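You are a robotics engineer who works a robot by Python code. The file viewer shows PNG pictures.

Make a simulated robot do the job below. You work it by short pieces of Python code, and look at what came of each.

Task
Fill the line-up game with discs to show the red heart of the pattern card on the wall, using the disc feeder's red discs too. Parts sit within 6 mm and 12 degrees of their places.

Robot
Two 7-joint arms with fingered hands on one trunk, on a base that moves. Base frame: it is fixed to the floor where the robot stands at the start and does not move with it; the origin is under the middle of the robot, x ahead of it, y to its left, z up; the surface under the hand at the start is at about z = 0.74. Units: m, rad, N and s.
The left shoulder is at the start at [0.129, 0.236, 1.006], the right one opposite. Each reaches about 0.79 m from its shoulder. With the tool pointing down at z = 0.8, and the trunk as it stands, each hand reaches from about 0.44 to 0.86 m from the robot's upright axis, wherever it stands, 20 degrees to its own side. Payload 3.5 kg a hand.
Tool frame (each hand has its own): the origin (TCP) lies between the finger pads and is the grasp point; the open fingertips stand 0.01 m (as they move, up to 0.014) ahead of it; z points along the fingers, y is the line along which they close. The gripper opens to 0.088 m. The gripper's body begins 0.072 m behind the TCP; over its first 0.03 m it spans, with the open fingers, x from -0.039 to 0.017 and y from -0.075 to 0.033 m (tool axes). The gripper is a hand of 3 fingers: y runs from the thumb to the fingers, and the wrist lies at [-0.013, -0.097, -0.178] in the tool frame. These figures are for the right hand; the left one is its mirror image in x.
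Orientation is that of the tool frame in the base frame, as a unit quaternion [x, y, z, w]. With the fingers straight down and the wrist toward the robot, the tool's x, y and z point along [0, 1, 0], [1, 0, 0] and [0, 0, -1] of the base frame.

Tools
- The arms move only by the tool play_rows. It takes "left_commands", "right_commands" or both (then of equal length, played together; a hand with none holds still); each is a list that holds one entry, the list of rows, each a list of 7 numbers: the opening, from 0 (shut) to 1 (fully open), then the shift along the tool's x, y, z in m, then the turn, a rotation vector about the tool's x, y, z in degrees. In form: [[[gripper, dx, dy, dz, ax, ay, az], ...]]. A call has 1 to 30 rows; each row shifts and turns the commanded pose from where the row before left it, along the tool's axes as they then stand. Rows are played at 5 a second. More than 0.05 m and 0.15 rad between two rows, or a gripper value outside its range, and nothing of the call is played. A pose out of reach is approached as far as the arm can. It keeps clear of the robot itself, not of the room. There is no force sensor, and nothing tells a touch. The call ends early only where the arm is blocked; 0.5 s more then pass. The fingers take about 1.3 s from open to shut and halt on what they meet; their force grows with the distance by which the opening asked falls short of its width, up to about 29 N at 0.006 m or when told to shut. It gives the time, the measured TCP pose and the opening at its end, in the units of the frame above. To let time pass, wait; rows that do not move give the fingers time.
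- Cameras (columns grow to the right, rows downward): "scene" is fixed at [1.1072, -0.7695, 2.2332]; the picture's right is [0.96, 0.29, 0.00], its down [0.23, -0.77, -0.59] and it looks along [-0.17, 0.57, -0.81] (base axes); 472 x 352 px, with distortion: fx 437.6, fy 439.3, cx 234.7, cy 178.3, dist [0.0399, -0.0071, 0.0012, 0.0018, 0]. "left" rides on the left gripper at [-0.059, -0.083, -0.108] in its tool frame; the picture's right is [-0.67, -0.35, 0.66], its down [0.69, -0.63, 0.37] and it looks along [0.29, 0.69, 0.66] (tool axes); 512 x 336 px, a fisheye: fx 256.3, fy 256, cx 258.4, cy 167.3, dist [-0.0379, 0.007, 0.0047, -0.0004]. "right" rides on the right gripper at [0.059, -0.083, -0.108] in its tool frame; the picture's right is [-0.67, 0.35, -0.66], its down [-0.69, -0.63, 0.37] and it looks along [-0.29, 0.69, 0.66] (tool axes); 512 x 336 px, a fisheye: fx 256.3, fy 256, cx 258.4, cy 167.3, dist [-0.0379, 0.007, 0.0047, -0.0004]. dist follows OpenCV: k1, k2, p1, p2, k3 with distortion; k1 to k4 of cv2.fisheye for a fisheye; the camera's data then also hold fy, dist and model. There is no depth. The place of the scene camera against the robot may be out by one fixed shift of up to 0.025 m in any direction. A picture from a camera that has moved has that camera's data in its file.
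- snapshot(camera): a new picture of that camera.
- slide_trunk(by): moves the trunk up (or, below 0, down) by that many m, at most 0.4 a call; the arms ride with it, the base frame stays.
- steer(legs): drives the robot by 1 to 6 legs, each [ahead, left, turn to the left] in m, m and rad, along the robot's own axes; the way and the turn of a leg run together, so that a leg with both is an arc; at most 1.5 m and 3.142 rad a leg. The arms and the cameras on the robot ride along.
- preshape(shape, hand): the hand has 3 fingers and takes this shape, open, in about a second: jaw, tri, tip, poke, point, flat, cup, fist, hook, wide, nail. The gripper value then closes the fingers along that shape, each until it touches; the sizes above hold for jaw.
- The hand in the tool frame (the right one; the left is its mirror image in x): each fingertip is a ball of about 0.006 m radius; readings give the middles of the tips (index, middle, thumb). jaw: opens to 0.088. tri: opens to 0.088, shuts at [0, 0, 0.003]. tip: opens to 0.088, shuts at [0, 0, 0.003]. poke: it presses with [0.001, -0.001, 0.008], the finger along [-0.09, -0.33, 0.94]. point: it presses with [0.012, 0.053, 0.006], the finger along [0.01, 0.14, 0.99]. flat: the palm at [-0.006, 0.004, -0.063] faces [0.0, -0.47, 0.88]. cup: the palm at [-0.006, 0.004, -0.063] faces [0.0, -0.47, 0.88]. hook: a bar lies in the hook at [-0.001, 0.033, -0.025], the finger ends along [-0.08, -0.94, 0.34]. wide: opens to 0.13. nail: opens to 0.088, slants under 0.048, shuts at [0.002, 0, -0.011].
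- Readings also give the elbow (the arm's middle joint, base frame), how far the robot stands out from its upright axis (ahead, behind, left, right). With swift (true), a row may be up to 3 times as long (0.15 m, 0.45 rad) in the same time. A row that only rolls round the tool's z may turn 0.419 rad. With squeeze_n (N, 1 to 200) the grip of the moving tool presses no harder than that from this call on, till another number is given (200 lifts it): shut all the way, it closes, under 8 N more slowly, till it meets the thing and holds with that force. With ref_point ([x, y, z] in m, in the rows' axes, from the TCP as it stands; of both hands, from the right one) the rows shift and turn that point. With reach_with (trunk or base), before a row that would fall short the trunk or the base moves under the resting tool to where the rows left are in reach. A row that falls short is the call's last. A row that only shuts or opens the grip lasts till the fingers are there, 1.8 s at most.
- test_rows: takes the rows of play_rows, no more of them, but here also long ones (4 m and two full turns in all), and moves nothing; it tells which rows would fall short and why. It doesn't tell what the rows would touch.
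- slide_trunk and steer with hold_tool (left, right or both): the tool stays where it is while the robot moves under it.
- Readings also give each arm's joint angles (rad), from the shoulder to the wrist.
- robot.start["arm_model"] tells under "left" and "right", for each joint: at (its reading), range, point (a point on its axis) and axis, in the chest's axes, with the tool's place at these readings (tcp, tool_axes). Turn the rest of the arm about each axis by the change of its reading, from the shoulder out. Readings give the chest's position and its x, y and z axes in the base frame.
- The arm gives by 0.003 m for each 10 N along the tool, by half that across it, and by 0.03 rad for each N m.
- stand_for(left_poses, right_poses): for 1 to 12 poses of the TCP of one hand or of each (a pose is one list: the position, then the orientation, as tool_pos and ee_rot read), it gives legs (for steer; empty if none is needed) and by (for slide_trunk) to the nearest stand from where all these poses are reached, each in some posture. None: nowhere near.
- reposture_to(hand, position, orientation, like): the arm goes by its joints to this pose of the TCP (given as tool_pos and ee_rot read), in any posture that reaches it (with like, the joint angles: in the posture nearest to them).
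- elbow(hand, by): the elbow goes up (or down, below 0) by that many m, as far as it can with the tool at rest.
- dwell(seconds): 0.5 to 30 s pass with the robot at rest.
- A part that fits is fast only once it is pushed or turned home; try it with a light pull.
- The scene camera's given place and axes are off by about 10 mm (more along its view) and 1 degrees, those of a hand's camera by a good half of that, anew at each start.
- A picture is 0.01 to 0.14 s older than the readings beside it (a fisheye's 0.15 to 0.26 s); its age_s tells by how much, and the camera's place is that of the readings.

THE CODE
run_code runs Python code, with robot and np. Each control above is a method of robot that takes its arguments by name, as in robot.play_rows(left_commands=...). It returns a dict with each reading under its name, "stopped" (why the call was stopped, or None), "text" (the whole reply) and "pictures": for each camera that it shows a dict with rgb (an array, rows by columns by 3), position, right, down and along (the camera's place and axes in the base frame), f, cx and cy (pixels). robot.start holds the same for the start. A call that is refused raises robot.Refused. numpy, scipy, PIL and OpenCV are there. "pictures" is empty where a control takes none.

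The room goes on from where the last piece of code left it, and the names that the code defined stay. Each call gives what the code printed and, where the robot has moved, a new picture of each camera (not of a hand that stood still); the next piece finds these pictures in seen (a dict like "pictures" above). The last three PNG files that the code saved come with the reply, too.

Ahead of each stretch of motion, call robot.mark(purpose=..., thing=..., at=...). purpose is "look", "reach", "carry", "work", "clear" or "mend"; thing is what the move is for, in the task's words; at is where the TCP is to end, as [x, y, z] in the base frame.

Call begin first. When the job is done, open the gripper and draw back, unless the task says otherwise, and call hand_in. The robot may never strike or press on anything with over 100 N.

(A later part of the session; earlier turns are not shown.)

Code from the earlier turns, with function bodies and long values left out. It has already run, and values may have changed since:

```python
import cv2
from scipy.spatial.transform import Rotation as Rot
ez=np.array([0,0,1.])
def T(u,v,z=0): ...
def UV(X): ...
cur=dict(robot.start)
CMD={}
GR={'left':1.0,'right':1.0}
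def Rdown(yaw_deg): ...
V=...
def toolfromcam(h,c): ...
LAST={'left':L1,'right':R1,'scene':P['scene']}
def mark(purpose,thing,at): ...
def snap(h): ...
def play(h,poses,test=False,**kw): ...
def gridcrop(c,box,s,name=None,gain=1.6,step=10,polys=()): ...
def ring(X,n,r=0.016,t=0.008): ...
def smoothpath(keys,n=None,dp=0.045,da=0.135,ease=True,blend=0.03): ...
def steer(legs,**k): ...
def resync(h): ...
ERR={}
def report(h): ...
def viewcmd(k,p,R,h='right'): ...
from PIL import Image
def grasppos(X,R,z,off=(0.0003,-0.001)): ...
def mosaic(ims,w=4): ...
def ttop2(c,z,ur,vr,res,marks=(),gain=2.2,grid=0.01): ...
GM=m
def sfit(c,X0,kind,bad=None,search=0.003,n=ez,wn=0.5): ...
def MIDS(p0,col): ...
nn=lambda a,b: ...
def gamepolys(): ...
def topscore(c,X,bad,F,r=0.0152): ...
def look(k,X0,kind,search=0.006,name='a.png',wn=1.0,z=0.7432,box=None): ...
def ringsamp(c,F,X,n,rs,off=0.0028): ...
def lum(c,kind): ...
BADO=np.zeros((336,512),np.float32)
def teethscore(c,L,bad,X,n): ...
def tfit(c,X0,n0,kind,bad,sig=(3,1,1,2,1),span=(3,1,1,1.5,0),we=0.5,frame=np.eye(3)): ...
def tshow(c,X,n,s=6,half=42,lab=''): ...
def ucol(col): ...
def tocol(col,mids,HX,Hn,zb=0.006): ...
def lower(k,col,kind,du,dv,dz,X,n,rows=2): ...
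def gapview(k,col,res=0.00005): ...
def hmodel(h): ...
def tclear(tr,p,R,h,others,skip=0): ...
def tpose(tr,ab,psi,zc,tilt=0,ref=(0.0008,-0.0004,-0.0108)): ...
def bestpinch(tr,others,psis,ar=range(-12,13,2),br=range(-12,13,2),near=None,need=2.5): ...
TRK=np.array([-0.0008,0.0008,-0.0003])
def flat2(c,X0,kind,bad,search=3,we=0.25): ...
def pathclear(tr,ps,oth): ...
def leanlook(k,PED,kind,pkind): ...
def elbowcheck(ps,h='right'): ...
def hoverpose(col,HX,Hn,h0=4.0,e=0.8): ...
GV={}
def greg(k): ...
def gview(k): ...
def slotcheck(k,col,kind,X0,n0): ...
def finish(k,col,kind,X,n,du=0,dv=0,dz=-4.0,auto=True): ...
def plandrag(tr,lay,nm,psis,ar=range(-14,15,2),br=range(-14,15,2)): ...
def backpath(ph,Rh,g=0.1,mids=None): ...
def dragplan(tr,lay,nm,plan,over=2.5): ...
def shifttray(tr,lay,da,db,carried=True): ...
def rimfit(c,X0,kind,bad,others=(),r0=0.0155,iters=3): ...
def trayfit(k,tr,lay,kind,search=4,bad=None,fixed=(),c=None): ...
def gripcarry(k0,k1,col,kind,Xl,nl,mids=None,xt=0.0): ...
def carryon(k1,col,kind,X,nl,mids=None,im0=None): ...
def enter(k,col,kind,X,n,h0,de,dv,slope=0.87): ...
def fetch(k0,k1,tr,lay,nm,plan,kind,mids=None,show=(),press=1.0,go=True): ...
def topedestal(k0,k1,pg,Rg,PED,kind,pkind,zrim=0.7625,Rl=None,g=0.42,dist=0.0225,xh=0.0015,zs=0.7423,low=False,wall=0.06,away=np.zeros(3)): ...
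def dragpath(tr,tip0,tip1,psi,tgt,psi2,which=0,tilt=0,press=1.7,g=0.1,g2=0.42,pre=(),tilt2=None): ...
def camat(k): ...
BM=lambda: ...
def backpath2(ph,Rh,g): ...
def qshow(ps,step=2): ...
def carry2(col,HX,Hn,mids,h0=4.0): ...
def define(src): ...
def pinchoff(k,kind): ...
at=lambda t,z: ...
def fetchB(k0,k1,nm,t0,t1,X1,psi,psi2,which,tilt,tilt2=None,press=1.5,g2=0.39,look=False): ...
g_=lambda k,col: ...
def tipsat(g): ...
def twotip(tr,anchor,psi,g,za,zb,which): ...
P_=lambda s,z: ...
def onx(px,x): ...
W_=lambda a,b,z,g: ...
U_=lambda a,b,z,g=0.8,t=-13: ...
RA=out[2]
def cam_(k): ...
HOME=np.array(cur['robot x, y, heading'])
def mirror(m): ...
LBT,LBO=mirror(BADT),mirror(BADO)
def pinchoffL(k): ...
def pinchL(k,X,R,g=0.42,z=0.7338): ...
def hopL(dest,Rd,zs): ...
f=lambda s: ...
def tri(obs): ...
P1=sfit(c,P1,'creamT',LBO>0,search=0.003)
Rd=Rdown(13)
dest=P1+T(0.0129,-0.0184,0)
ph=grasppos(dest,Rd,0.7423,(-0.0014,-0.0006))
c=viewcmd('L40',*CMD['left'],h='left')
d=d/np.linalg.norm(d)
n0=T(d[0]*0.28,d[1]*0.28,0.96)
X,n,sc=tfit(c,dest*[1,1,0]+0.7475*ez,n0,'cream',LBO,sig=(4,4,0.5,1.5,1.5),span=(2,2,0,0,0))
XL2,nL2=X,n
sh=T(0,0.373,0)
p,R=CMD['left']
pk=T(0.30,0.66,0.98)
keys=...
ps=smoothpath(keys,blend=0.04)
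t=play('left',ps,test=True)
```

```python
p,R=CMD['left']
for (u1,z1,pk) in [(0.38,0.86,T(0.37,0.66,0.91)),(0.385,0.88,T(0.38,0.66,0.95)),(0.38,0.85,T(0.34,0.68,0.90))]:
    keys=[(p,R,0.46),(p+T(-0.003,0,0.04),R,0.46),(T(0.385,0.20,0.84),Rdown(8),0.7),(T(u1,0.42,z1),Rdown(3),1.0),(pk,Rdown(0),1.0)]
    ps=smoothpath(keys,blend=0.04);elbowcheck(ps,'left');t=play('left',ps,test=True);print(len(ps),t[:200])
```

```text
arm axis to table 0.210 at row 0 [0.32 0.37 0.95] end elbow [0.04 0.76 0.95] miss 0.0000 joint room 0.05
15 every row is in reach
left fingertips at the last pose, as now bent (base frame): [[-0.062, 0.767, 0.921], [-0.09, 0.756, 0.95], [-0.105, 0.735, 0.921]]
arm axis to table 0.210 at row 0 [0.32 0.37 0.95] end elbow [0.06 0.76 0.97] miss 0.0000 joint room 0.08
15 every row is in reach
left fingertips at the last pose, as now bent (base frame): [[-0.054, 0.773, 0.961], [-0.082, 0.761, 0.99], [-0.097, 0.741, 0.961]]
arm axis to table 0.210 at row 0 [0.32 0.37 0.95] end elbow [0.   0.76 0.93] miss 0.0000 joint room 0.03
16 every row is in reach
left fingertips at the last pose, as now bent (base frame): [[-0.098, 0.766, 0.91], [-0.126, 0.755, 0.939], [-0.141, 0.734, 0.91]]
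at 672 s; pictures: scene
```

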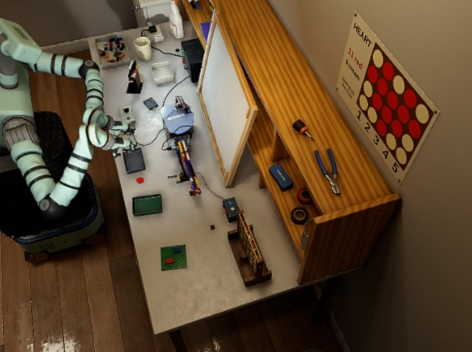

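```python
p,R=CMD['left'];pk=T(0.38,0.66,0.95)
keys=[(p,R,0.46),(p+T(-0.003,0,0.04),R,0.46),(T(0.383,0.20,0.84),Rdown(8),0.46),(T(0.38,0.44,0.89),Rdown(3),0.5),(pk,Rdown(0),1.0)]
ps=smoothpath(keys,blend=0.04);t=play('left',ps,test=True);print(len(ps),t[:100])
if t.startswith('every'):
    mark('clear','cream disc',pk);r=play('left',ps);V['L41']=LAST['left'];V['R248']=snap('right');report('right');print({k:v for k,v in cur.items() if not k.startswith(('left','right'))})
    Image.fromarray(cv2.resize(np.clip(255*(V['R248']['rgb']/255.)**(1/1.4),0,255).astype(np.uint8),None,fx=2.4,fy=2.4,interpolation=cv2.INTER_CUBIC)).save('b.png')
```

```text
15 every row is in reach
left fingertips at the last pose, as now bent (base frame): [[-0.054, 0.773, 0
left cmd [0.38 0.66 0.95] cam [1.2 0.5 1.2] rd [0.1 1.2 0.5] deg [-0.02  0.01  0.09] open 0.078 q [ 1.08  2.32 -0.78  2.08  2.18 -0.87  0.56] elb [-0.    0.71  1.17] t 675.5
right cmd [ 0.3874 -0.132   0.9003] cam [-0.6  0.7 -0.1] rd [0.2 1.7 0.1] deg [ 0.   -0.04  0.04] open 0.0385 q [ 0.39  1.34  0.45  2.24  1.91 -1.92  1.18] elb [ 0.09 -0.3   0.93] t 675.5
{'stopped': None, 'text': "clock: 675.5\nleft_tool_pos: [-0.0758, 0.7589, 0.9505]\nleft_ee_rot: [0.456, 0.89, 0.0, 0.0]\nleft_opening: 0.078\nleft_shape: nail\nleft_fingertips: [[0.0007, 0.0486, 0.0023], [0.007, -0.0036, -0.0398], [0.0002, -0.0501, 0.0011]]\nleft_joint angles: [1.084, 2.32, -0.775, 2.084, 2.18, -0.874, 0.555]\nleft_elbow: [-0.4174, 0.5777, 1.1695]\nright_tool_pos: [0.391, 0.1197, 0.9004]\nright_ee_rot: [0.415, 0.91, -0.001, 0.0]\nright_opening: 0.0385\nright_shape: nail\nright_fingertips: [[0.0008, 0.0252, -0.0099], [-0.0073, -0.0033, -0.04], [0.0004, -0.0261, -0.0125]]\nright_joint angles: [0.394, 1.337, 0.447, 2.236, 1.908, -1.918, 1.182]\nright_elbow: [0.2507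, -0.189, 0.932]\nleft joints allow a turn about the tool's z of: [1.047, -1.92]\ntrunk travel left (down, up): [-0.098, 0.356]\nrobot x, y, heading: [-0.2047, 0.1356, 0.635]\nstands out: [0.53, 0.261, 0.555, 0.604]\nchest position: [-0.1475, 0.1768, 1.0069]\nchest axes: [[0.7619, 0.5572, -0.3302], [-0.5903, 0.8072, 0.0001], [0.2666, 0.1949, 0.9439]]", 'clock': 675.5, 'trunk travel left (down, up)': [-0.098, 0.356], 'robot x, y, heading': [-0.2047, 0.1356, 0.635], 'stands out': [0.53, 0.261, 0.555, 0.604], 'chest position': [-0.1475, 0.1768, 1.0069], 'chest axes': [[0.7619, 0.5572, -0.3302], [-0.5903, 0.8072, 0.0001], [0.2666, 0.1949, 0.9439]], 'pictures': {'scene': {'position': array([ 1.1072, -0.7695,  2.2332]), 'right': array([0.9581, 0.2865, 0.    ]), 'down': array([ 0.2314, -0.7736, -0.5899]), 'along': array([-0.169 ,  0.5651, -0.8075]), 'f': 437.6, 'cx': 234.7, 'cy': 178.3, 'fy': 439.3, 'dist': array([ 0.0399, -0.0071,  0.0012,  0.0018,  0.    ]), 'model': 'radial', 'age_s': 0.085, 'rgb': array([[[ 63,  49,  29],
        [ 65,  50,  32],
        [ 65,  50,  33],
        ...,
        [145, 121,  85],
        [144, 121,  83],
        [144, 121,  83]],

       [[ 65,  50,  31],
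        [ 64,  49,  31],
        [ 66,  51,  34],
        ...,
        [144, 121,  83],
        [144, 121,  84],
        [144, 122,  84]],

       [[ 64,  49,  30],
        [ 64,  49,  31],
        [ 64,  49,  33],
        ...,
        [144, 121,  83],
        [143, 120,  83],
        [143, 120,  84]],

       ...,

       [[ 69,  47,  30],
        [ 68,  46,  30],
        [ 61,  38,  22],
        ...,
        [ 56,  43,  27],
        [ 56,  44,  27],
        [ 57,  45,  27]],

       [[ 66,  45,  28],
        [ 68,  46,  29],
        [ 62,  40,  23],
        ...,
        [ 55,  42,  26],
        [ 56,  44,  27],
        [ 54,  43,  25]],

       [[ 68,  47,  30],
        [ 67,  45,  28],
        [ 61,  38,  21],
        ...,
        [ 56,  42,  25],
        [ 57,  43,  27],
        [ 55,  42,  26]]], shape=(352, 472, 3), dtype=uint8)}, 'right': {'position': array([ 0.3734, -0.0498,  1.2414]), 'right': array([ 0.3486, -0.6693,  0.6561]), 'down': array([-0.6293, -0.6859, -0.3652]), 'along': array([ 0.6946, -0.2856, -0.6604]), 'f': 256.3, 'cx': 258.4, 'cy': 167.3, 'fy': 256.0, 'dist': array([-0.0379,  0.007 ,  0.0047, -0.0004]), 'model': 'fisheye', 'age_s': 0.215, 'rgb': array([[[0, 0, 0],
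        [0, 0, 0],
        [1, 1, 0],
        ...,
        [1, 1, 1],
        [1, 0, 1],
        [0, 0, 0]],

       [[0, 1, 0],
        [0, 0, 0],
        [0, 0, 0],
        ...,
        [0, 0, 0],
        [1, 0, 1],
        [0, 0, 0]],

       [[0, 0, 0],
        [1, 0, 0],
        [0, 0, 0],
        ...,
        [1, 2, 1],
        [1, 1, 1],
        [0, 0, 0]],

       ...,

       [[0, 0, 0],
        [1, 0, 0],
        [0, 0, 0],
        ...,
        [0, 0, 0],
        [1, 0, 1],
        [1, 1, 2]],

       [[0, 0, 0],
        [0, 0, 0],
        [0, 1, 1],
        ...,
        [0, 0, 0],
        [1, 0, 0],
        [1, 0, 0]],

       [[0, 0, 0],
        [0, 1, 0],
        [0, 1, 0],
        ...,
        [1, 0, 0],
        [1, 1, 1],
        [0, 0, 0]]], shape=(336, 512, 3), dtype=uint8)}, 'left': {'position': array([0.3148, 0.2028, 1.1372]), 'right': array([-0.3484, -0.6696, -0.6559]), 'down': array([-0.6313,  0.6849, -0.364 ]), 'along': array([ 0.6929,  0.2873, -0.6613]), 'f': 256.3, 'cx': 258.4, 'cy': 167.3, 'fy': 256.0, 'dist': array([-0.0379,  0.007 ,  0.0047, -0.0004]), 'model': 'fisheye', 'age_s': 0.247, 'rgb': array([[[1, 1, 0],
        [0, 0, 0],
        [1, 0, 0],
        ...,
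        [1, 0, 0],
        [2, 0, 0],
        [1, 0, 0]],

       [[0, 0, 0],
        [0, 0, 0],
        [1, 0, 0],
        ...,
        [0, 0, 0],
        [0, 0, 0],
        [0, 0, 0]],

       [[1, 1, 0],
        [0, 0, 0],
        [0, 0, 0],
        ...,
        [1, 1, 1],
        [0, 0, 0],
        [0, 0, 0]],

       ...,

       [[1, 1, 2],
        [0, 0, 0],
        [1, 0, 1],
        ...,
        [0, 0, 0],
        [0, 0, 0],
        [0, 1, 0]],

       [[1, 0, 0],
        [0, 0, 0],
        [0, 0, 1],
        ...,
        [0, 0, 0],
        [0, 1, 0],
        [0, 1, 0]],

       [[0, 0, 0],
        [0, 0, 0],
        [0, 0, 0],
        ...,
        [0, 0, 0],
        [0, 0, 0],
        [0, 1, 1]]], shape=(336, 512, 3), dtype=uint8)}}, 'arm_model': {'left': {'at': [1.37497, 1.87134, -0.19635, 2.40122, 2.42863, -1.90764, 1.71025], 'range': [[-1.15192, 2.96706], [-0.40143, 2.56563], [-2.56563, 2.56563], [0.03491, 2.51327], [-2.86234, 2.86234], [-2.86234, 2.86234], [-3.00197, 3.00197]], 'point': [[0.036, 0.1724, 0.0004], [0.0555, 0.235, 0.0158], [0.0553, 0.3213, 0.0426], [0.0659, 0.5147, 0.1306], [0.0974, 0.4461, 0.1897], [0.1474, 0.2732, 0.2632], [0.1931, 0.2733, 0.2326]], 'axis': [[0.0013, -0.9552, -0.2961], [0.1912, -0.2904, 0.9376], [0.0018, -0.9551, -0.2962], [0.9254, 0.1139, -0.3615], [-0.257, 0.8895, -0.3777], [-0.8925, 0.1197, -0.435], [-0.8315, -0.0017, 0.5556]], 'slides': [False, False, False, False, False, False, False], 'tcp': [0.2975, 0.2609, 0.1272], 'tool_axes': [[-0.0013, 1.0, 0.0012], [0.9441, 0.0008, 0.3297], [0.3297, 0.0015, -0.9441]]}, 'right': {'at': [2.64051, 1.21946, -1.3542, 1.92999, 2.48483, -2.05041, 1.98618], 'range': [[-1.15192, 2.96706], [-0.40143, 2.56563], [-2.56563, 2.56563], [0.03491, 2.51327], [-2.86234, 2.86234], [-2.86234, 2.86234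], [-3.00197, 3.00197]], 'point': [[0.0361, -0.1737, 0.0002], [0.0455, -0.23, 0.0359], [0.0716, -0.2845, 0.1031], [0.1377, -0.3886, 0.2765], [0.1537, -0.3092, 0.3278], [0.1672, -0.1229, 0.3817], [0.2129, -0.1228, 0.3511]], 'axis': [[-0.0009, -0.9555, 0.2949], [0.8787, -0.1415, -0.4559], [0.2887, -0.603, 0.7437], [-0.9399, -0.0306, 0.3401], [0.0692, 0.9583, 0.2774], [0.856, 0.3499, 0.3806], [0.8312, 0.0009, -0.556]], 'slides': [False, False, False, False, False, False, False], 'tcp': [0.3172, -0.11, 0.2457], 'tool_axes': [[-0.0008, 1.0, 0.0004], [0.9443, 0.0006, 0.3292], [0.3292, 0.0007, -0.9443]]}}}
at 676 s; pictures: scene, left, b.png
```

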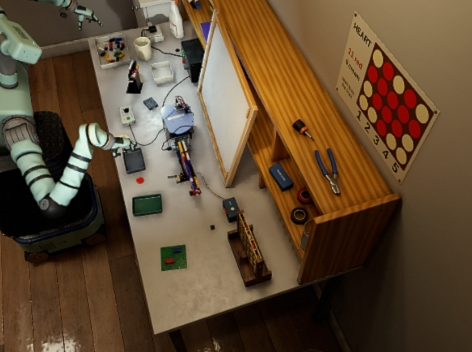

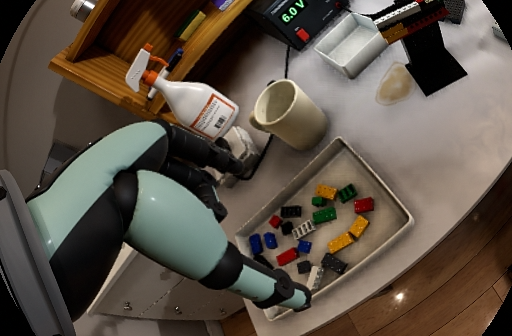

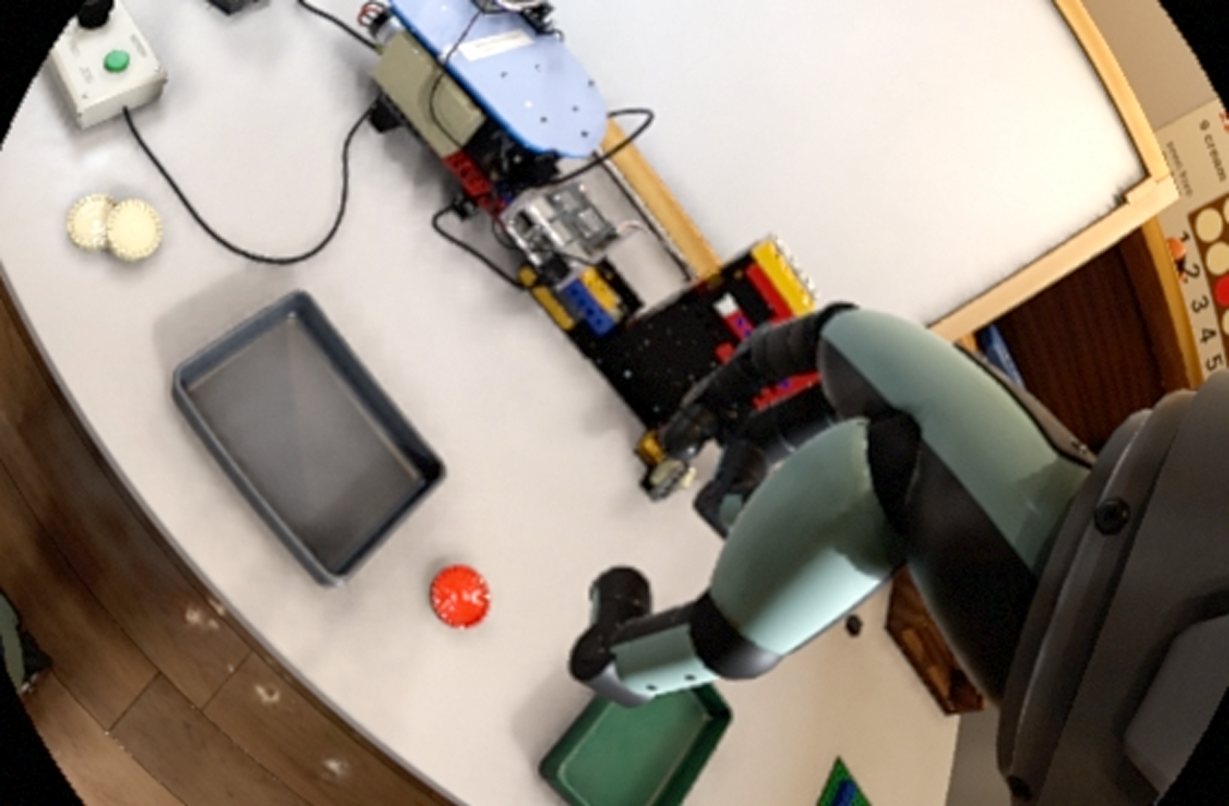

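```python
keep=CMD['right'];mark('reach','working place in front of the line-up game',keep[0])
r=steer([[-0.002,-0.372,-0.005]],hold_tool='right')
CMD['right']=keep;report('right');resync('left');V['R249']=LAST['right'];print(cur['robot x, y, heading'],HOME,cur['chest position'],cur['trunk travel left (down, up)'])
for k in('R248','R249'):
    c=camat(k);X=sfit(c,RA,'red',None,search=0.008,wn=1);print(k,np.round(UV(X),4),np.round(UV(toolfromcam('right',V[k])[0]),4))
```

```text
left cmd [0.3851 0.283  0.95  ] cam [-1.6  3.6  0.5] rd [-0.6  5.3 -0.5] deg [-0.13  0.07  0.26] open 0.078 q [ 1.08  2.32 -0.78  2.09  2.18 -0.87  0.56] elb [0.   0.34 1.17] t 683.6
   reading [-0.6  5.3 -0.5]
right cmd [ 0.3861 -0.509   0.9003] cam [  1.7 379.4  -1.1] rd [  2.9 381.    0.5] deg [-0.09  0.01  0.27] open 0.0385 q [ 1.84  0.67 -1.06  2.12  1.92 -2.32  2.49] elb [ 0.34 -0.43  1.03] t 683.6
   reading [  2.9 381.    0.5]
base [-0.0859 -0.1438  0.    ] 0.3244537547026173 None
right cmd [ 0.3874 -0.132   0.9003] cam [ 0.5  2.4 -1.1] rd [1.6 4.  0.5] deg [-0.09  0.01 -0.19] open 0.0385 q [ 1.84  0.67 -1.06  2.12  1.92 -2.32  2.49] elb [ 0.34 -0.43  1.03] t 683.6
[0.0139, -0.1669, 0.627] [ 0.0134 -0.1667  0.625 ] [0.071, -0.1226, 1.0063] [-0.098, 0.357]
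R248 [ 0.4088 -0.1563  0.7432] [ 0.3868 -0.1313  0.9002]
R249 [ 0.4093 -0.1554  0.7432] [ 0.3879 -0.1296  0.8992]
at 684 s; pictures: scene, left
```

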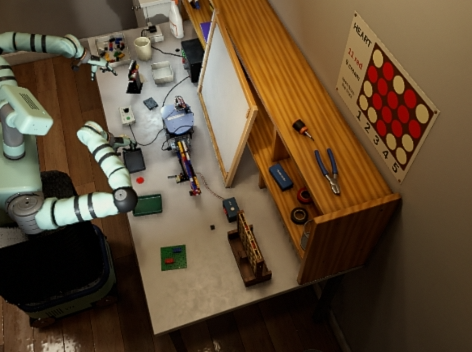

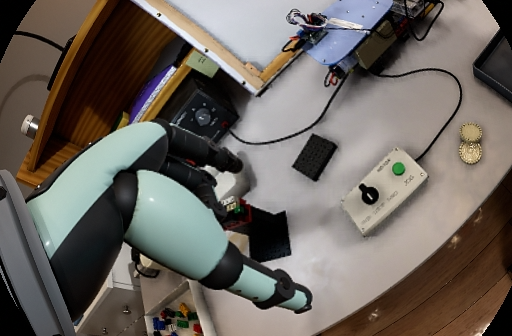

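```python
p,R=CMD['right'];CMD['right']=(p+T(0.0012,0.002,-0.0003),Rot.from_rotvec(ez*np.radians(-0.2))*R);ERR['right']=[]
p,R=CMD['right'];Rg=Rdown(35.5);XL=T(0.3975,0.0925,0.7473);ph=grasppos(XL,Rg,0.753,(0.0012,-0.0002));g=0.44
keys=[(p,R,GR['right']),(T(0.392,0.0,0.835),Rdown(24),g),(ph*[1,1,0]+0.785*ez+T(0,-0.005,0),Rg,g),(ph,Rg,g)]
ps=smoothpath(keys,blend=0.03);elbowcheck(ps);t=play('right',ps,test=True);print(len(ps),t[:200])
if t.startswith('every'):
    mark('reach','cream disc, deeper grip',ph);r=play('right',ps+[ps[-1]]);V['R250']=LAST['right']
    c=viewcmd('R250',*CMD['right'])
    X,n,sc=tfit(c,XL,nL2,'cream',BADO,sig=(4,4,0.5,1.5,1.5),span=(3,3,0,0,0));print(np.round(UV(X),4),np.round(UV(n),2),sc)
    Image.fromarray(gridcrop(c,(170,140,320,290),6,None,1.7,step=0,polys=list(ring(X,n,r=0.0157,t=0.0062))+list(ring(P1,ez,r=0.0157,t=0.0062))[:1])).save('a.png')
    Image.fromarray(ttop2(c,0.742,(0.35,0.47),(0.04,0.17),0.0002,gain=1.4)).save('b.png')
```

```text
arm axis to table 0.156 at row 7 [ 0.3  -0.26  0.89] end elbow [ 0.3  -0.26  0.89] miss 0.0000 joint room 0.39
8 every row is in reach
right fingertips at the last pose, as now bent (base frame): [[0.278, 0.331, 0.764], [0.276, 0.301, 0.794], [0.262, 0.282, 0.766]]
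right cmd [0.3984 0.0916 0.753 ] cam [-0.6 -1.5  0.8] rd [0.2 0.6 1.6] deg [-0.06  0.12 -0.39] open 0.0385 q [ 1.6   0.   -1.12  1.36  1.09 -1.64  1.49] elb [ 0.3  -0.26  0.9 ] t 688.5
[0.3967 0.0896 0.7472] [ 0.19 -0.28  0.94] 0.367708166327461
at 689 s; pictures: scene, right, a.png, b.png
```

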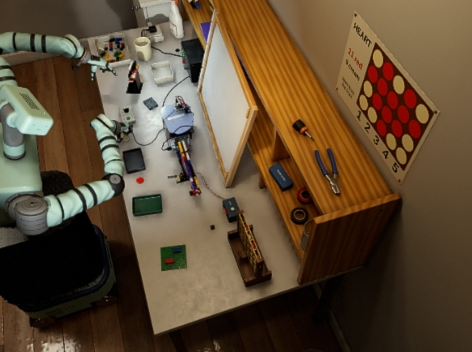

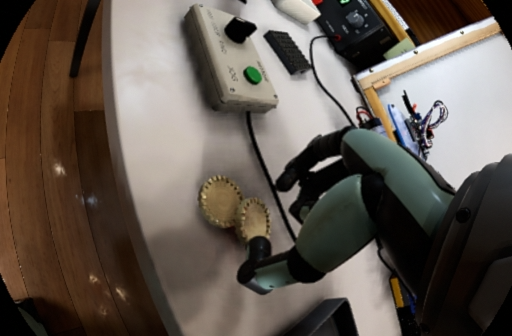

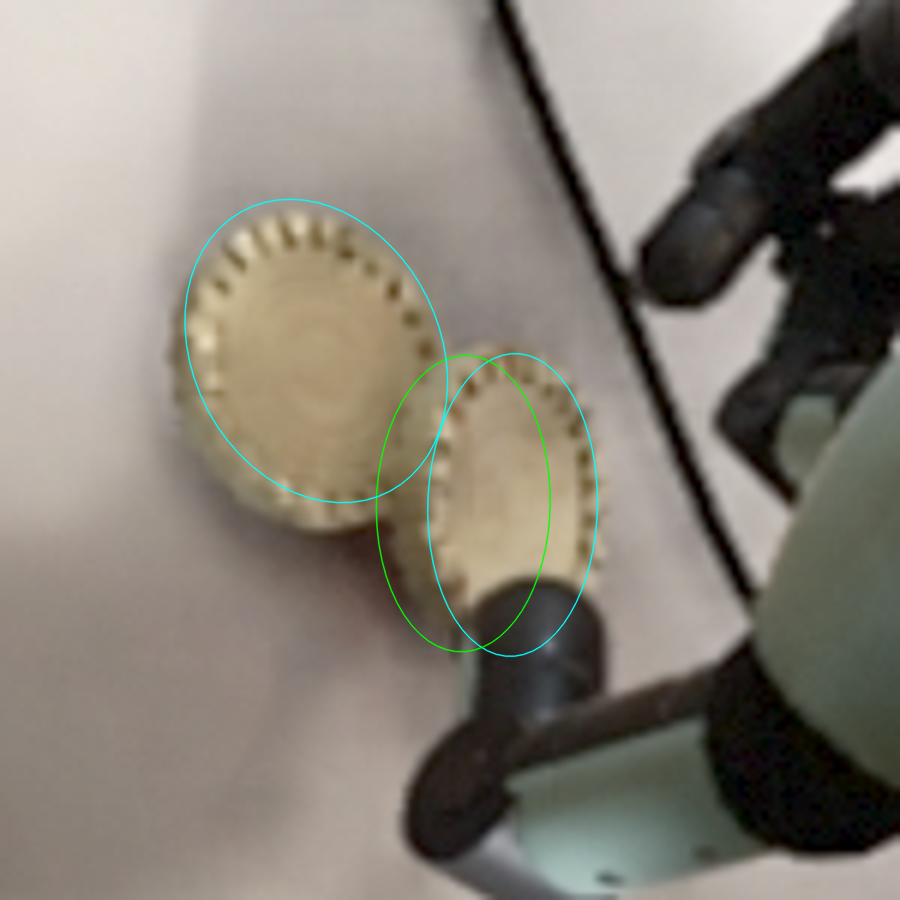

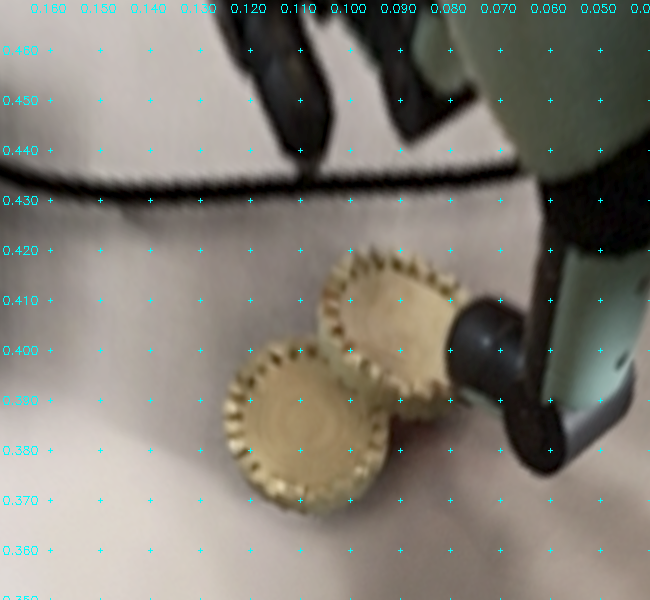

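```python
a=gridcrop(V['R250'],(215,205,265,255),12,None,2.2,step=0);b=gridcrop(V['L40'],(240,220,290,270),12,None,1.5,step=0)
Image.fromarray(np.hstack([a,b])).save('a.png')
print(V['R250']['rgb'][230:240:2,226:238:2].tolist())
ims=[]
for k in ['R247','R244','R243','R240','R239','R236','R235','R232']:
    if k in V: 
        im=gridcrop(V[k],(190,150,310,270),3,None,1.9,step=0).copy();cv2.putText(im,k,(3,14),0,0.5,(0,255,255),1);ims.append(im)
Image.fromarray(mosaic(ims,4)).save('b.png')
```

```text
[[[23, 13, 10], [18, 8, 6], [19, 9, 7], [21, 9, 7], [27, 16, 11], [48, 36, 24]], [[32, 22, 19], [21, 12, 9], [21, 10, 7], [22, 11, 9], [23, 11, 7], [45, 34, 21]], [[42, 28, 25], [34, 22, 18], [26, 15, 11], [24, 14, 11], [22, 11, 8], [29, 18, 11]], [[49, 34, 29], [44, 31, 25], [37, 26, 21], [33, 19, 15], [27, 14, 11], [25, 14, 8]], [[55, 40, 33], [54, 38, 32], [43, 30, 24], [38, 24, 19], [33, 18, 15], [23, 12, 8]]]
at 689 s; pictures: a.png, b.png
```

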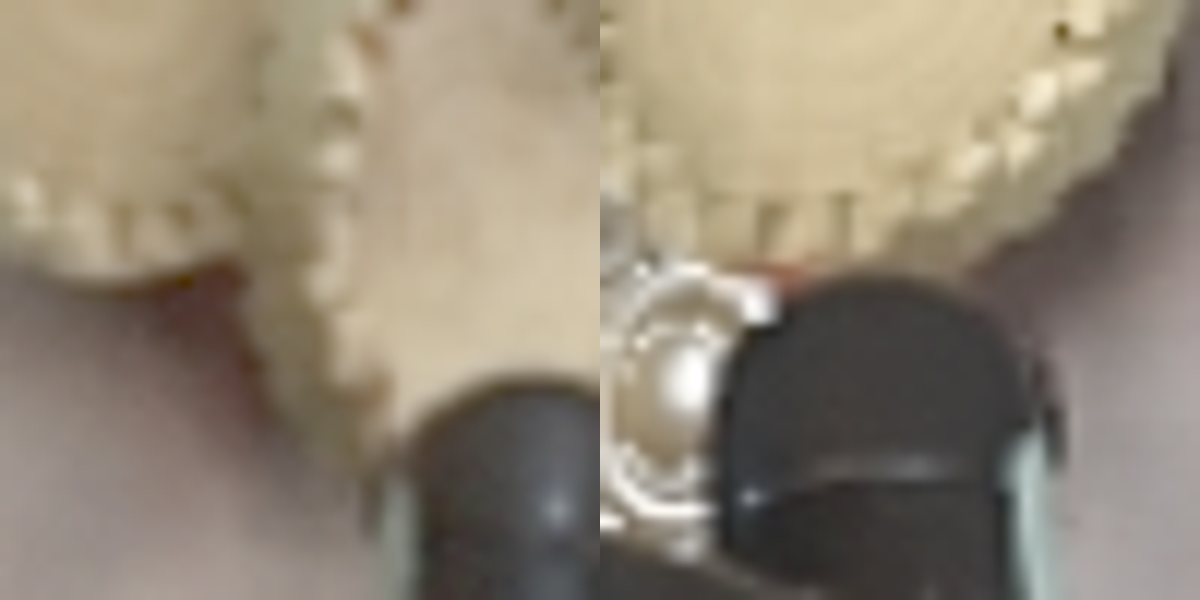

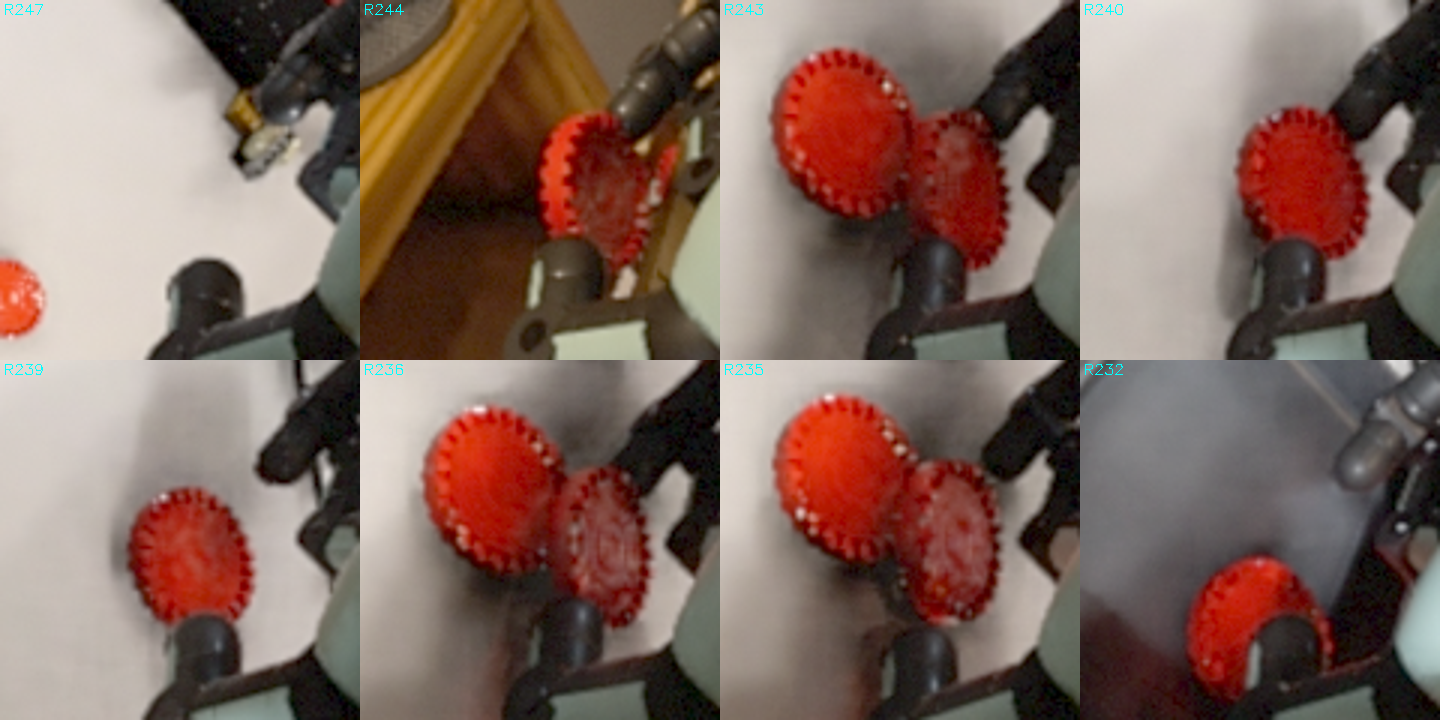

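```python
p,R=CMD['right'];dd=T(-0.0003,-0.0012,0.0008);CMD['right']=(p+dd,Rot.from_rotvec(ez*np.radians(-0.3))*R);ERR['right']=[]
XL=X+dd*[1,1,0]+Rg.apply([0,0.0006,0]);pg=grasppos(XL,Rg,0.7364,(0.0012,-0.0002));g=0.44
mark('reach','cream disc, deeper grip',pg)
r=play('right',[(pg+0.009*ez,Rg,g),(pg+0.003*ez,Rg,g),(pg+0.0005*ez,Rg,g),(pg,Rg,g),(pg,Rg,g)],squeeze_n=6);V['R251']=LAST['right'];print(cur['right_fingertips'])
out=leanlook('R251',T(0.3825,0.107,0.7432),'cream','cream');print(np.round(UV(out[2]),4))
HX=np.array([out[0][0]-0.0012,-0.0002,-0.0098]);Hn=nn(out[1][0]-0.02,out[1][1]-0.02)
ps,p1,R1=carry2(1,HX,Hn,MIDS(CMD['right'][0],1),h0=5.5);print(len(ps));elbowcheck(ps);print(play('right',ps[:30],test=True)[:200]);print(np.round([UV(q[0]) for q in ps],3))
```

```text
right cmd [0.3978 0.0879 0.7364] cam [ 0.8  0.2 -0.4] rd [1.5 2.  0.9] deg [-0.06  0.16  0.18] open 0.0385 q [ 1.57  0.   -1.14  1.36  1.05 -1.59  1.47] elb [ 0.3  -0.27  0.89] t 689.6
[[0.0008, 0.0252, -0.0099], [-0.0073, -0.0033, -0.04], [0.0004, -0.0261, -0.0125]]
az 181.9 L 20.1
stand [24.2 -0.6 -6.8] lean [  2.5   0.2 -11.4] [ 0.3  -0.01  0.95] teeth [  2.   -0.9 -11. ] [ 0.31 -0.    0.95] 0.4
[0.3832 0.1073 0.7432]
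29
arm axis to table 0.141 at row 24 [ 0.27 -0.52  0.87] end elbow [ 0.29 -0.51  0.88] miss 0.0000 joint room 0.21
every row is in reach
right fingertips at the last pose, as now bent (base frame): [[0.928, -0.065, 0.945], [0.886, -0.058, 0.946], [0.898, -0.024, 0.945]]
[[ 0.398  0.087  0.759]
 [ 0.403  0.049  0.78 ]
 [ 0.408  0.005  0.785]
 [ 0.414 -0.039  0.791]
 [ 0.42  -0.083  0.796]
 [ 0.425 -0.127  0.801]
 [ 0.431 -0.171  0.807]
 [ 0.436 -0.215  0.812]
 [ 0.442 -0.259  0.818]
 [ 0.448 -0.303  0.823]
 [ 0.454 -0.347  0.829]
 [ 0.464 -0.382  0.839]
 [ 0.474 -0.405  0.849]
 [ 0.484 -0.428  0.859]
 [ 0.494 -0.45   0.869]
 [ 0.504 -0.473  0.879]
 [ 0.514 -0.496  0.889]
 [ 0.527 -0.513  0.899]
 [ 0.545 -0.523  0.911]
 [ 0.564 -0.532  0.923]
 [ 0.583 -0.54   0.935]
 [ 0.601 -0.549  0.947]
 [ 0.621 -0.557  0.958]
 [ 0.654 -0.565  0.966]
 [ 0.698 -0.571  0.962]
 [ 0.715 -0.572  0.949]
 [ 0.721 -0.572  0.943]
 [ 0.723 -0.572  0.94 ]
 [ 0.723 -0.572  0.94 ]]
at 690 s; pictures: scene, right, a.png
```

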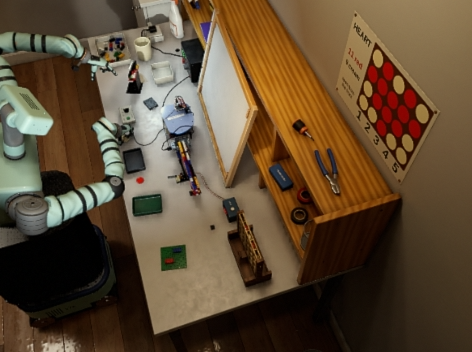

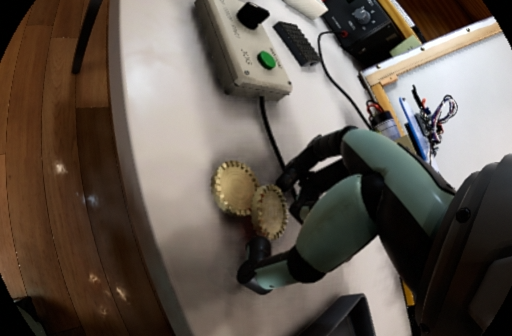

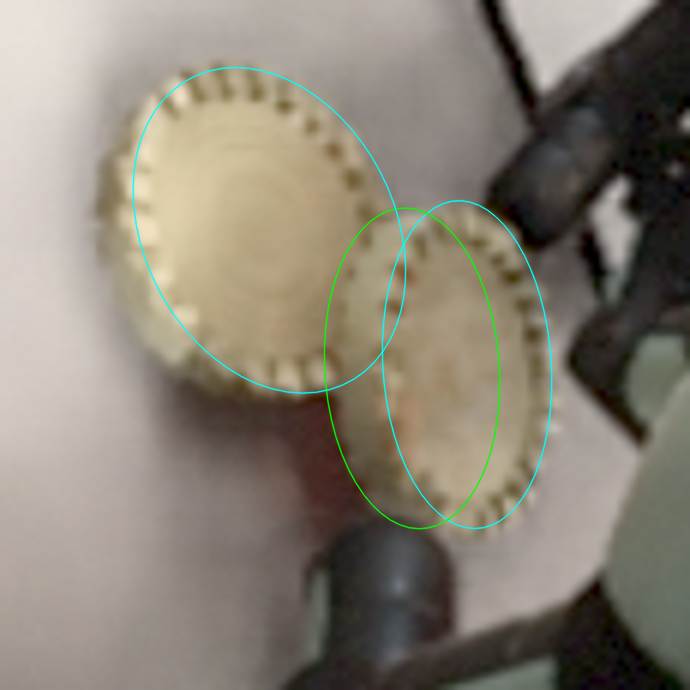

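```python
P1=out[2];Xl=np.array([0.00225,-0.0002,-0.0112])
out2=gripcarry('R252','R253',1,'cream',Xl,out[1],xt=0.0012)
```

```text
right cmd [0.3972 0.0888 0.7364] cam [ 0.   0.8 -1.5] rd [0.7 1.3 1.1] deg [-0.1   0.15  0.16] open 0.0267 q [ 1.57  0.   -1.14  1.35  1.05 -1.59  1.47] elb [ 0.3  -0.26  0.89] t 692.0
gripped [  0.3   0.8 -10. ] [ 0.3  -0.03  0.95] [[0.0017, 0.0194, -0.0091], [-0.0068, -0.0043, -0.0446], [0.0015, -0.0212, -0.0111]] off -1.3
arm axis to table 0.141 at row 24 [ 0.28 -0.52  0.87] end elbow [ 0.29 -0.51  0.88] miss 0.0000 joint room 0.21
right cmd [ 0.7241 -0.5719  0.942 ] cam [ 3.4  2.8 -0.1] rd [3.1 3.5 2.6] deg [-0.28 -0.01  0.21] open 0.0259 q [ 1.2   0.68 -0.11  1.2   0.03 -1.31  2.66] elb [ 0.29 -0.5   0.87] t 698.7
R253 disc [ 0.1  1.9 -9.6] [ 0.25 -0.06  0.97] tips [[1.6, 18.1, -9.7], [1.5, -21.2, -11.1]] | vs slot: bottom [-4.1 -2.5  7.3] tips [-3.9  1.1 24.6] n [ 1.    0.03 -0.03] tcp-cmd [ 0.9 -1.1  1.2] 19 [-2.3 -3.1  0.1]
lands at 2.5
at 699 s; pictures: scene, right, a.png
```

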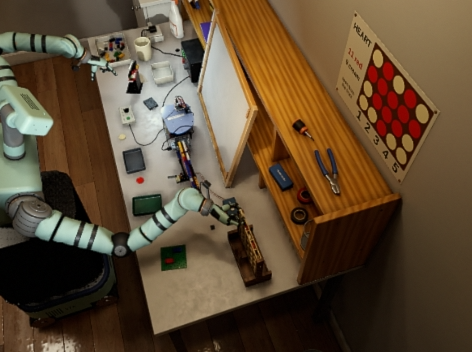

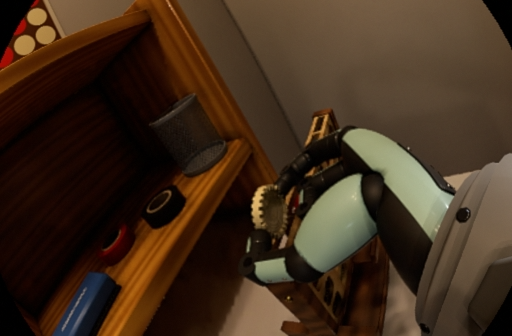

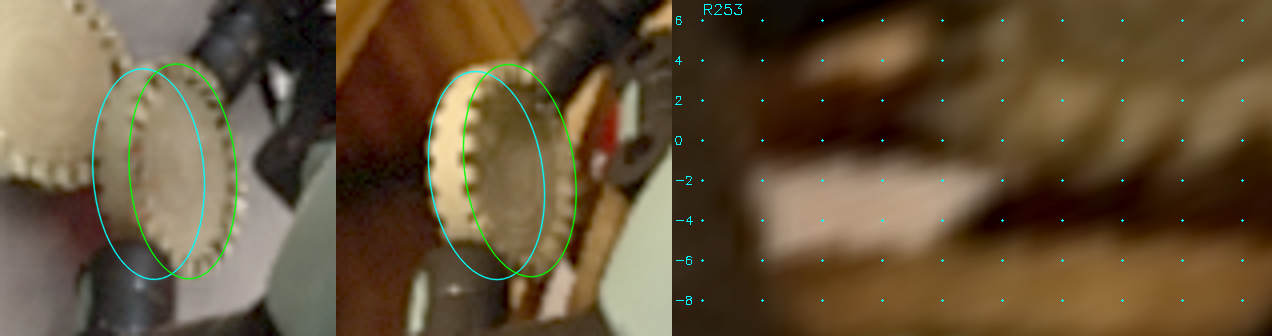

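```python
ks=[]
for k,vv in GV.items():
    q=UV(vv[1]);pc=UV(toolfromcam('right',V[k])[0])
    if q[0]>0.70 and q[1]>-0.59: ks.append(k);print(k,np.round(q,4),'camread',np.round(pc,4),vv[3],vv[4])
print([ (k,np.round(UV(vv[1]),4).tolist(),vv[4].tolist()) for k,vv in list(GV.items())[-14:]])
```

```text
R136 [ 0.726  -0.5724  0.9393] camread [ 0.726  -0.5711  0.9397] 23 [-0.1 -0.9 -0.7]
R137 [ 0.7303 -0.5746  0.9365] camread [ 0.7319 -0.5715  0.9383] 26 [-1.1 -2.7 -2.1]
R138 [ 0.7303 -0.5736  0.9335] camread [ 0.7321 -0.5716  0.9335] 25 [-0.9 -1.2 -0.8]
R146 [ 0.7259 -0.5739  0.9416] camread [ 0.7271 -0.5723  0.9419] 23 [-1.  -0.8 -0.7]
R147 [ 0.7297 -0.5722  0.9354] camread [ 0.7306 -0.5693  0.9364] 24 [-0.9 -1.7 -1.1]
R147f [ 0.7306 -0.5755  0.9313] camread [ 0.7305 -0.5697  0.9317] 27 [-0.6 -4.5 -0.8]
R244 [ 0.7222 -0.5778  0.9424] camread [ 0.7255 -0.5746  0.9423] 19 [-2.4 -2.9 -0. ]
R245 [ 0.7301 -0.5749  0.9315] camread [ 0.7305 -0.5722  0.9314] 27 [-0.4 -2.1 -1.1]
R245f [ 0.7303 -0.5749  0.9281] camread [ 0.7317 -0.5718  0.9281] 26 [-1.3 -2.  -0.4]
R253 [ 0.7249 -0.5729  0.9432] camread [ 0.7275 -0.5691  0.942 ] 19 [-2.3 -3.1  0.1]
[('R214f', [0.7307, -0.6813, 0.9352], [0.4, 1.5, -0.5]), ('R215', [0.7283, -0.6812, 0.9349], [-0.4, 0.8, -0.3]), ('R216', [0.7295, -0.6806, 0.9374], [0.8, 1.0, -0.8]), ('R217', [0.7293, -0.6808, 0.9316], [-0.3, 1.8, -0.3]), ('R226', [0.7242, -0.6823, 0.9416], [0.5, 0.8, -0.3]), ('R227', [0.7299, -0.6798, 0.9342], [1.0, 1.2, 0.5]), ('R227f', [0.7295, -0.6798, 0.9295], [-0.3, 1.8, 0.4]), ('R237', [0.7228, -0.6813, 0.942], [-1.2, 1.2, -1.0]), ('R238', [0.7316, -0.6803, 0.9344], [-0.4, 1.8, -0.1]), ('R238f', [0.7315, -0.681, 0.9306], [0.6, 1.2, -0.3]), ('R244', [0.7222, -0.5778, 0.9424], [-2.4, -2.9, -0.0]), ('R245', [0.7301, -0.5749, 0.9315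], [-0.4, -2.1, -1.1]), ('R245f', [0.7303, -0.5749, 0.9281], [-1.3, -2.0, -0.4]), ('R253', [0.7249, -0.5729, 0.9432], [-2.3, -3.1, 0.1])]
at 699 s; pictures: none, as the robot has not moved
```

```python
ims=[gapview(k,1) for k in ['R136','R146','R244','R245','R253','R147']]
Image.fromarray(mosaic(ims,2)).save('a.png')
print([np.round(x,4) for x in out2])
Image.fromarray(np.hstack([gridcrop(V[k],(235,165,325,300),5,None,1.9,step=0) for k in ['R146','R244','R253']])).save('b.png')
```

```text
[array([ 0.0001,  0.0019, -0.0096]), array([ 0.2487, -0.0561,  0.9669]), array([-4.1385, -2.5312,  7.3218]), array([-3.944 ,  1.0788, 24.5793])]
at 699 s; pictures: a.png, b.png
```

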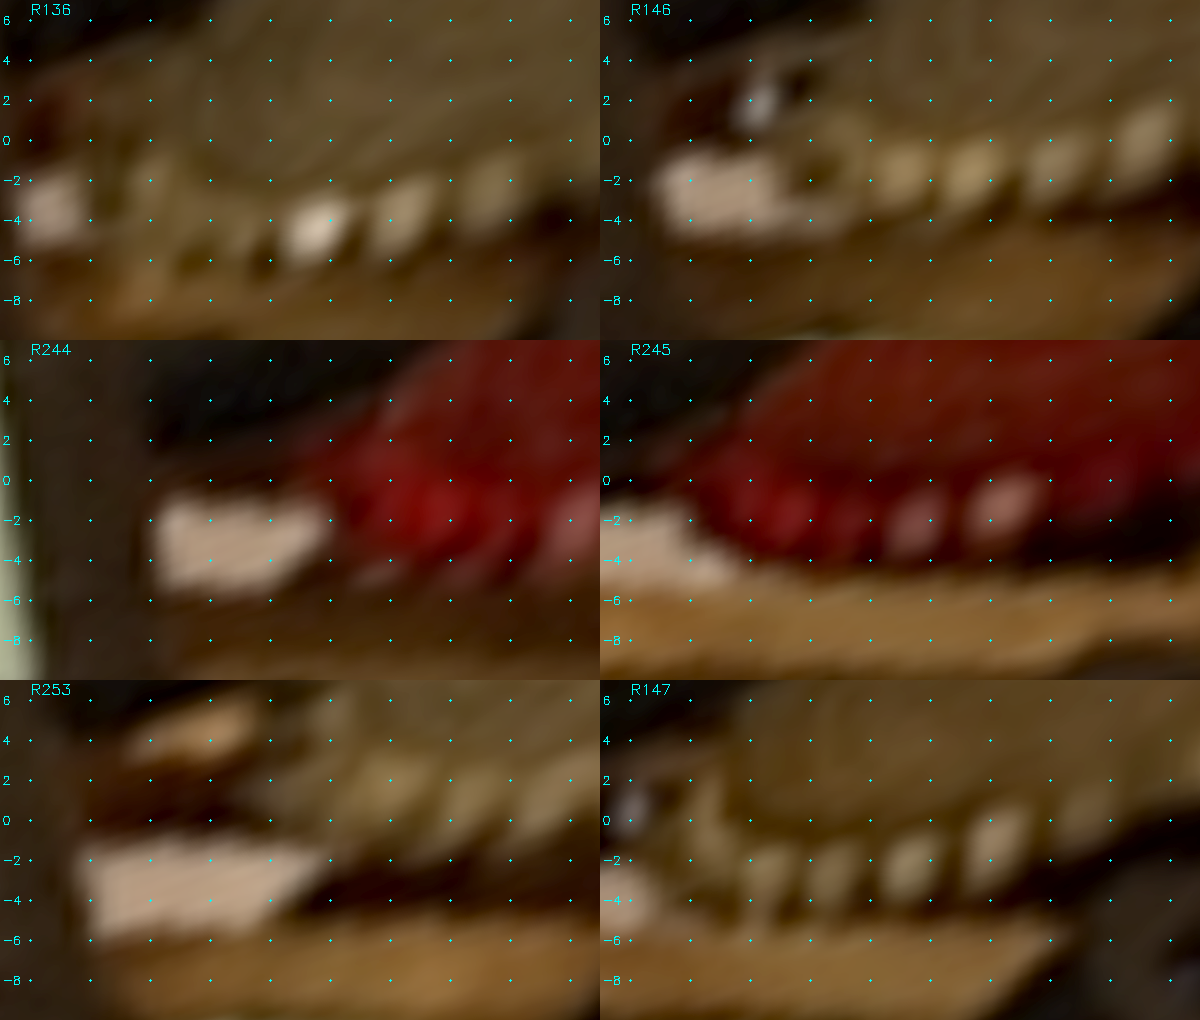

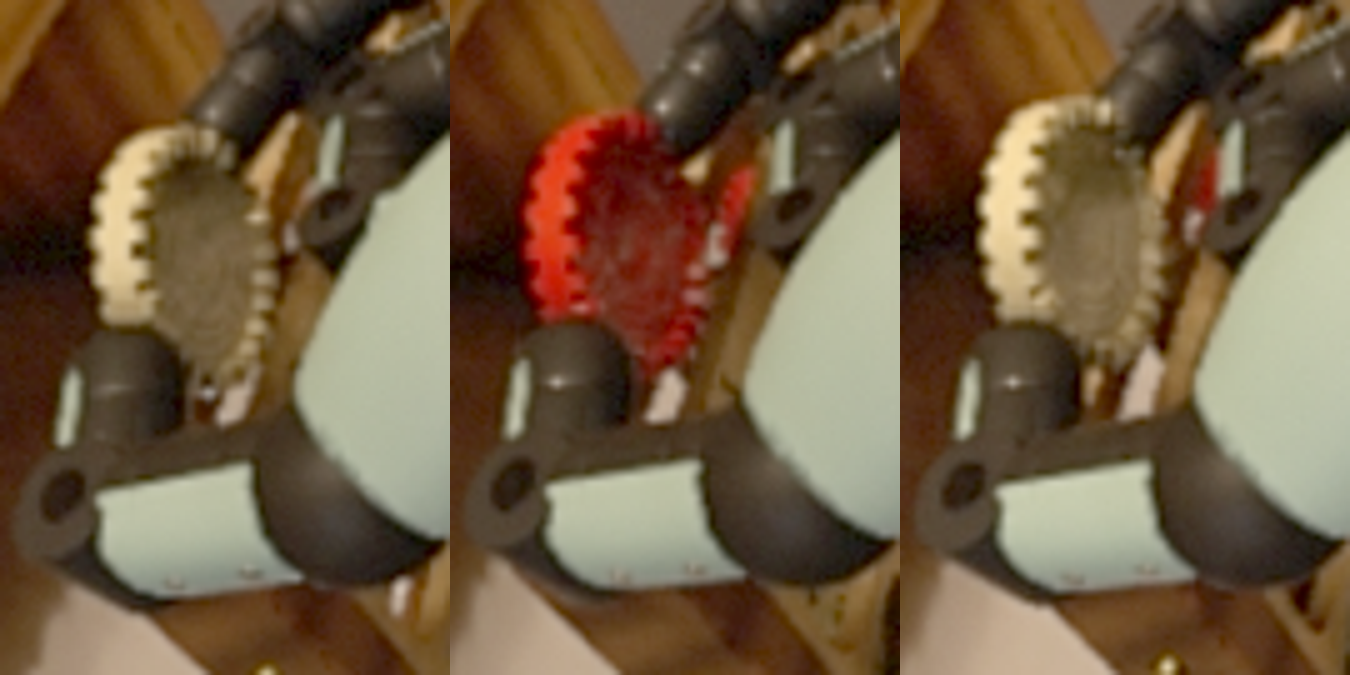

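```python
X,n,bot,tip=out2;res=enter('R254',1,'cream',X,n,h0=7.3,de=-2.2,dv=0.0);print(res)
```

```text
right cmd [ 0.7289 -0.5719  0.9321] cam [2.8 1.9 0.5] rd [3.2 3.7 1.5] deg [-0.25 -0.04  0.18] open 0.0259 q [ 1.21  0.67 -0.12  1.17  0.   -1.28  2.68] elb [ 0.29 -0.5   0.87] t 699.7
R254 disc [  0.7   2.7 -10. ] [ 0.26 -0.    0.96] tips [[1.6, 18.1, -9.7], [1.5, -21.2, -11.1]] | vs slot: bottom [ 1.1 -2.6 -3.2] tips [ 1.3  1.8 13.4] n [ 1.   -0.01 -0.02] tcp-cmd [ 1.3 -0.3 -0.1] 25 [-1.6 -1.9 -0.9]
tips, disc, arm gave [ 0.   0.6 -0.3] free True
right cmd [ 0.7287 -0.5719  0.9281] cam [3.6 2.2 0. ] rd [3.4 4.3 1.6] deg [-0.23  0.02  0.18] open 0.0259 q [ 1.2   0.67 -0.13  1.16 -0.   -1.27  2.68] elb [ 0.29 -0.5   0.88] t 700.4
R254f disc [ 1.1  3.2 -9.9] [0.29 0.02 0.96] tips [[1.6, 18.1, -9.7], [1.5, -21.2, -11.1]] | vs slot: bottom [ 1.5 -2.9 -6.1] tips [ 1.1  2.  10.1] n [ 1.   -0.04  0.01] tcp-cmd [ 1.2 -0.   0.6] 27 [-2.1 -2.2  0. ]
tips, disc, arm gave [ 0.   0.4 -0.2] free True
{1: ['c', 'c', 'r', 'c'], 2: ['c', 'r', 'r', 'r'], 3: ['r', 'r', 'r', 'c'], 4: ['c', 'r', 'r', 'r'], 5: ['c', 'c']}
(array([ 0.00110545,  0.00324016, -0.0098802 ]), array([0.28864211, 0.01963999, 0.95723561]), np.True_)
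at 702 s; pictures: scene, right, b.png, a.png
```

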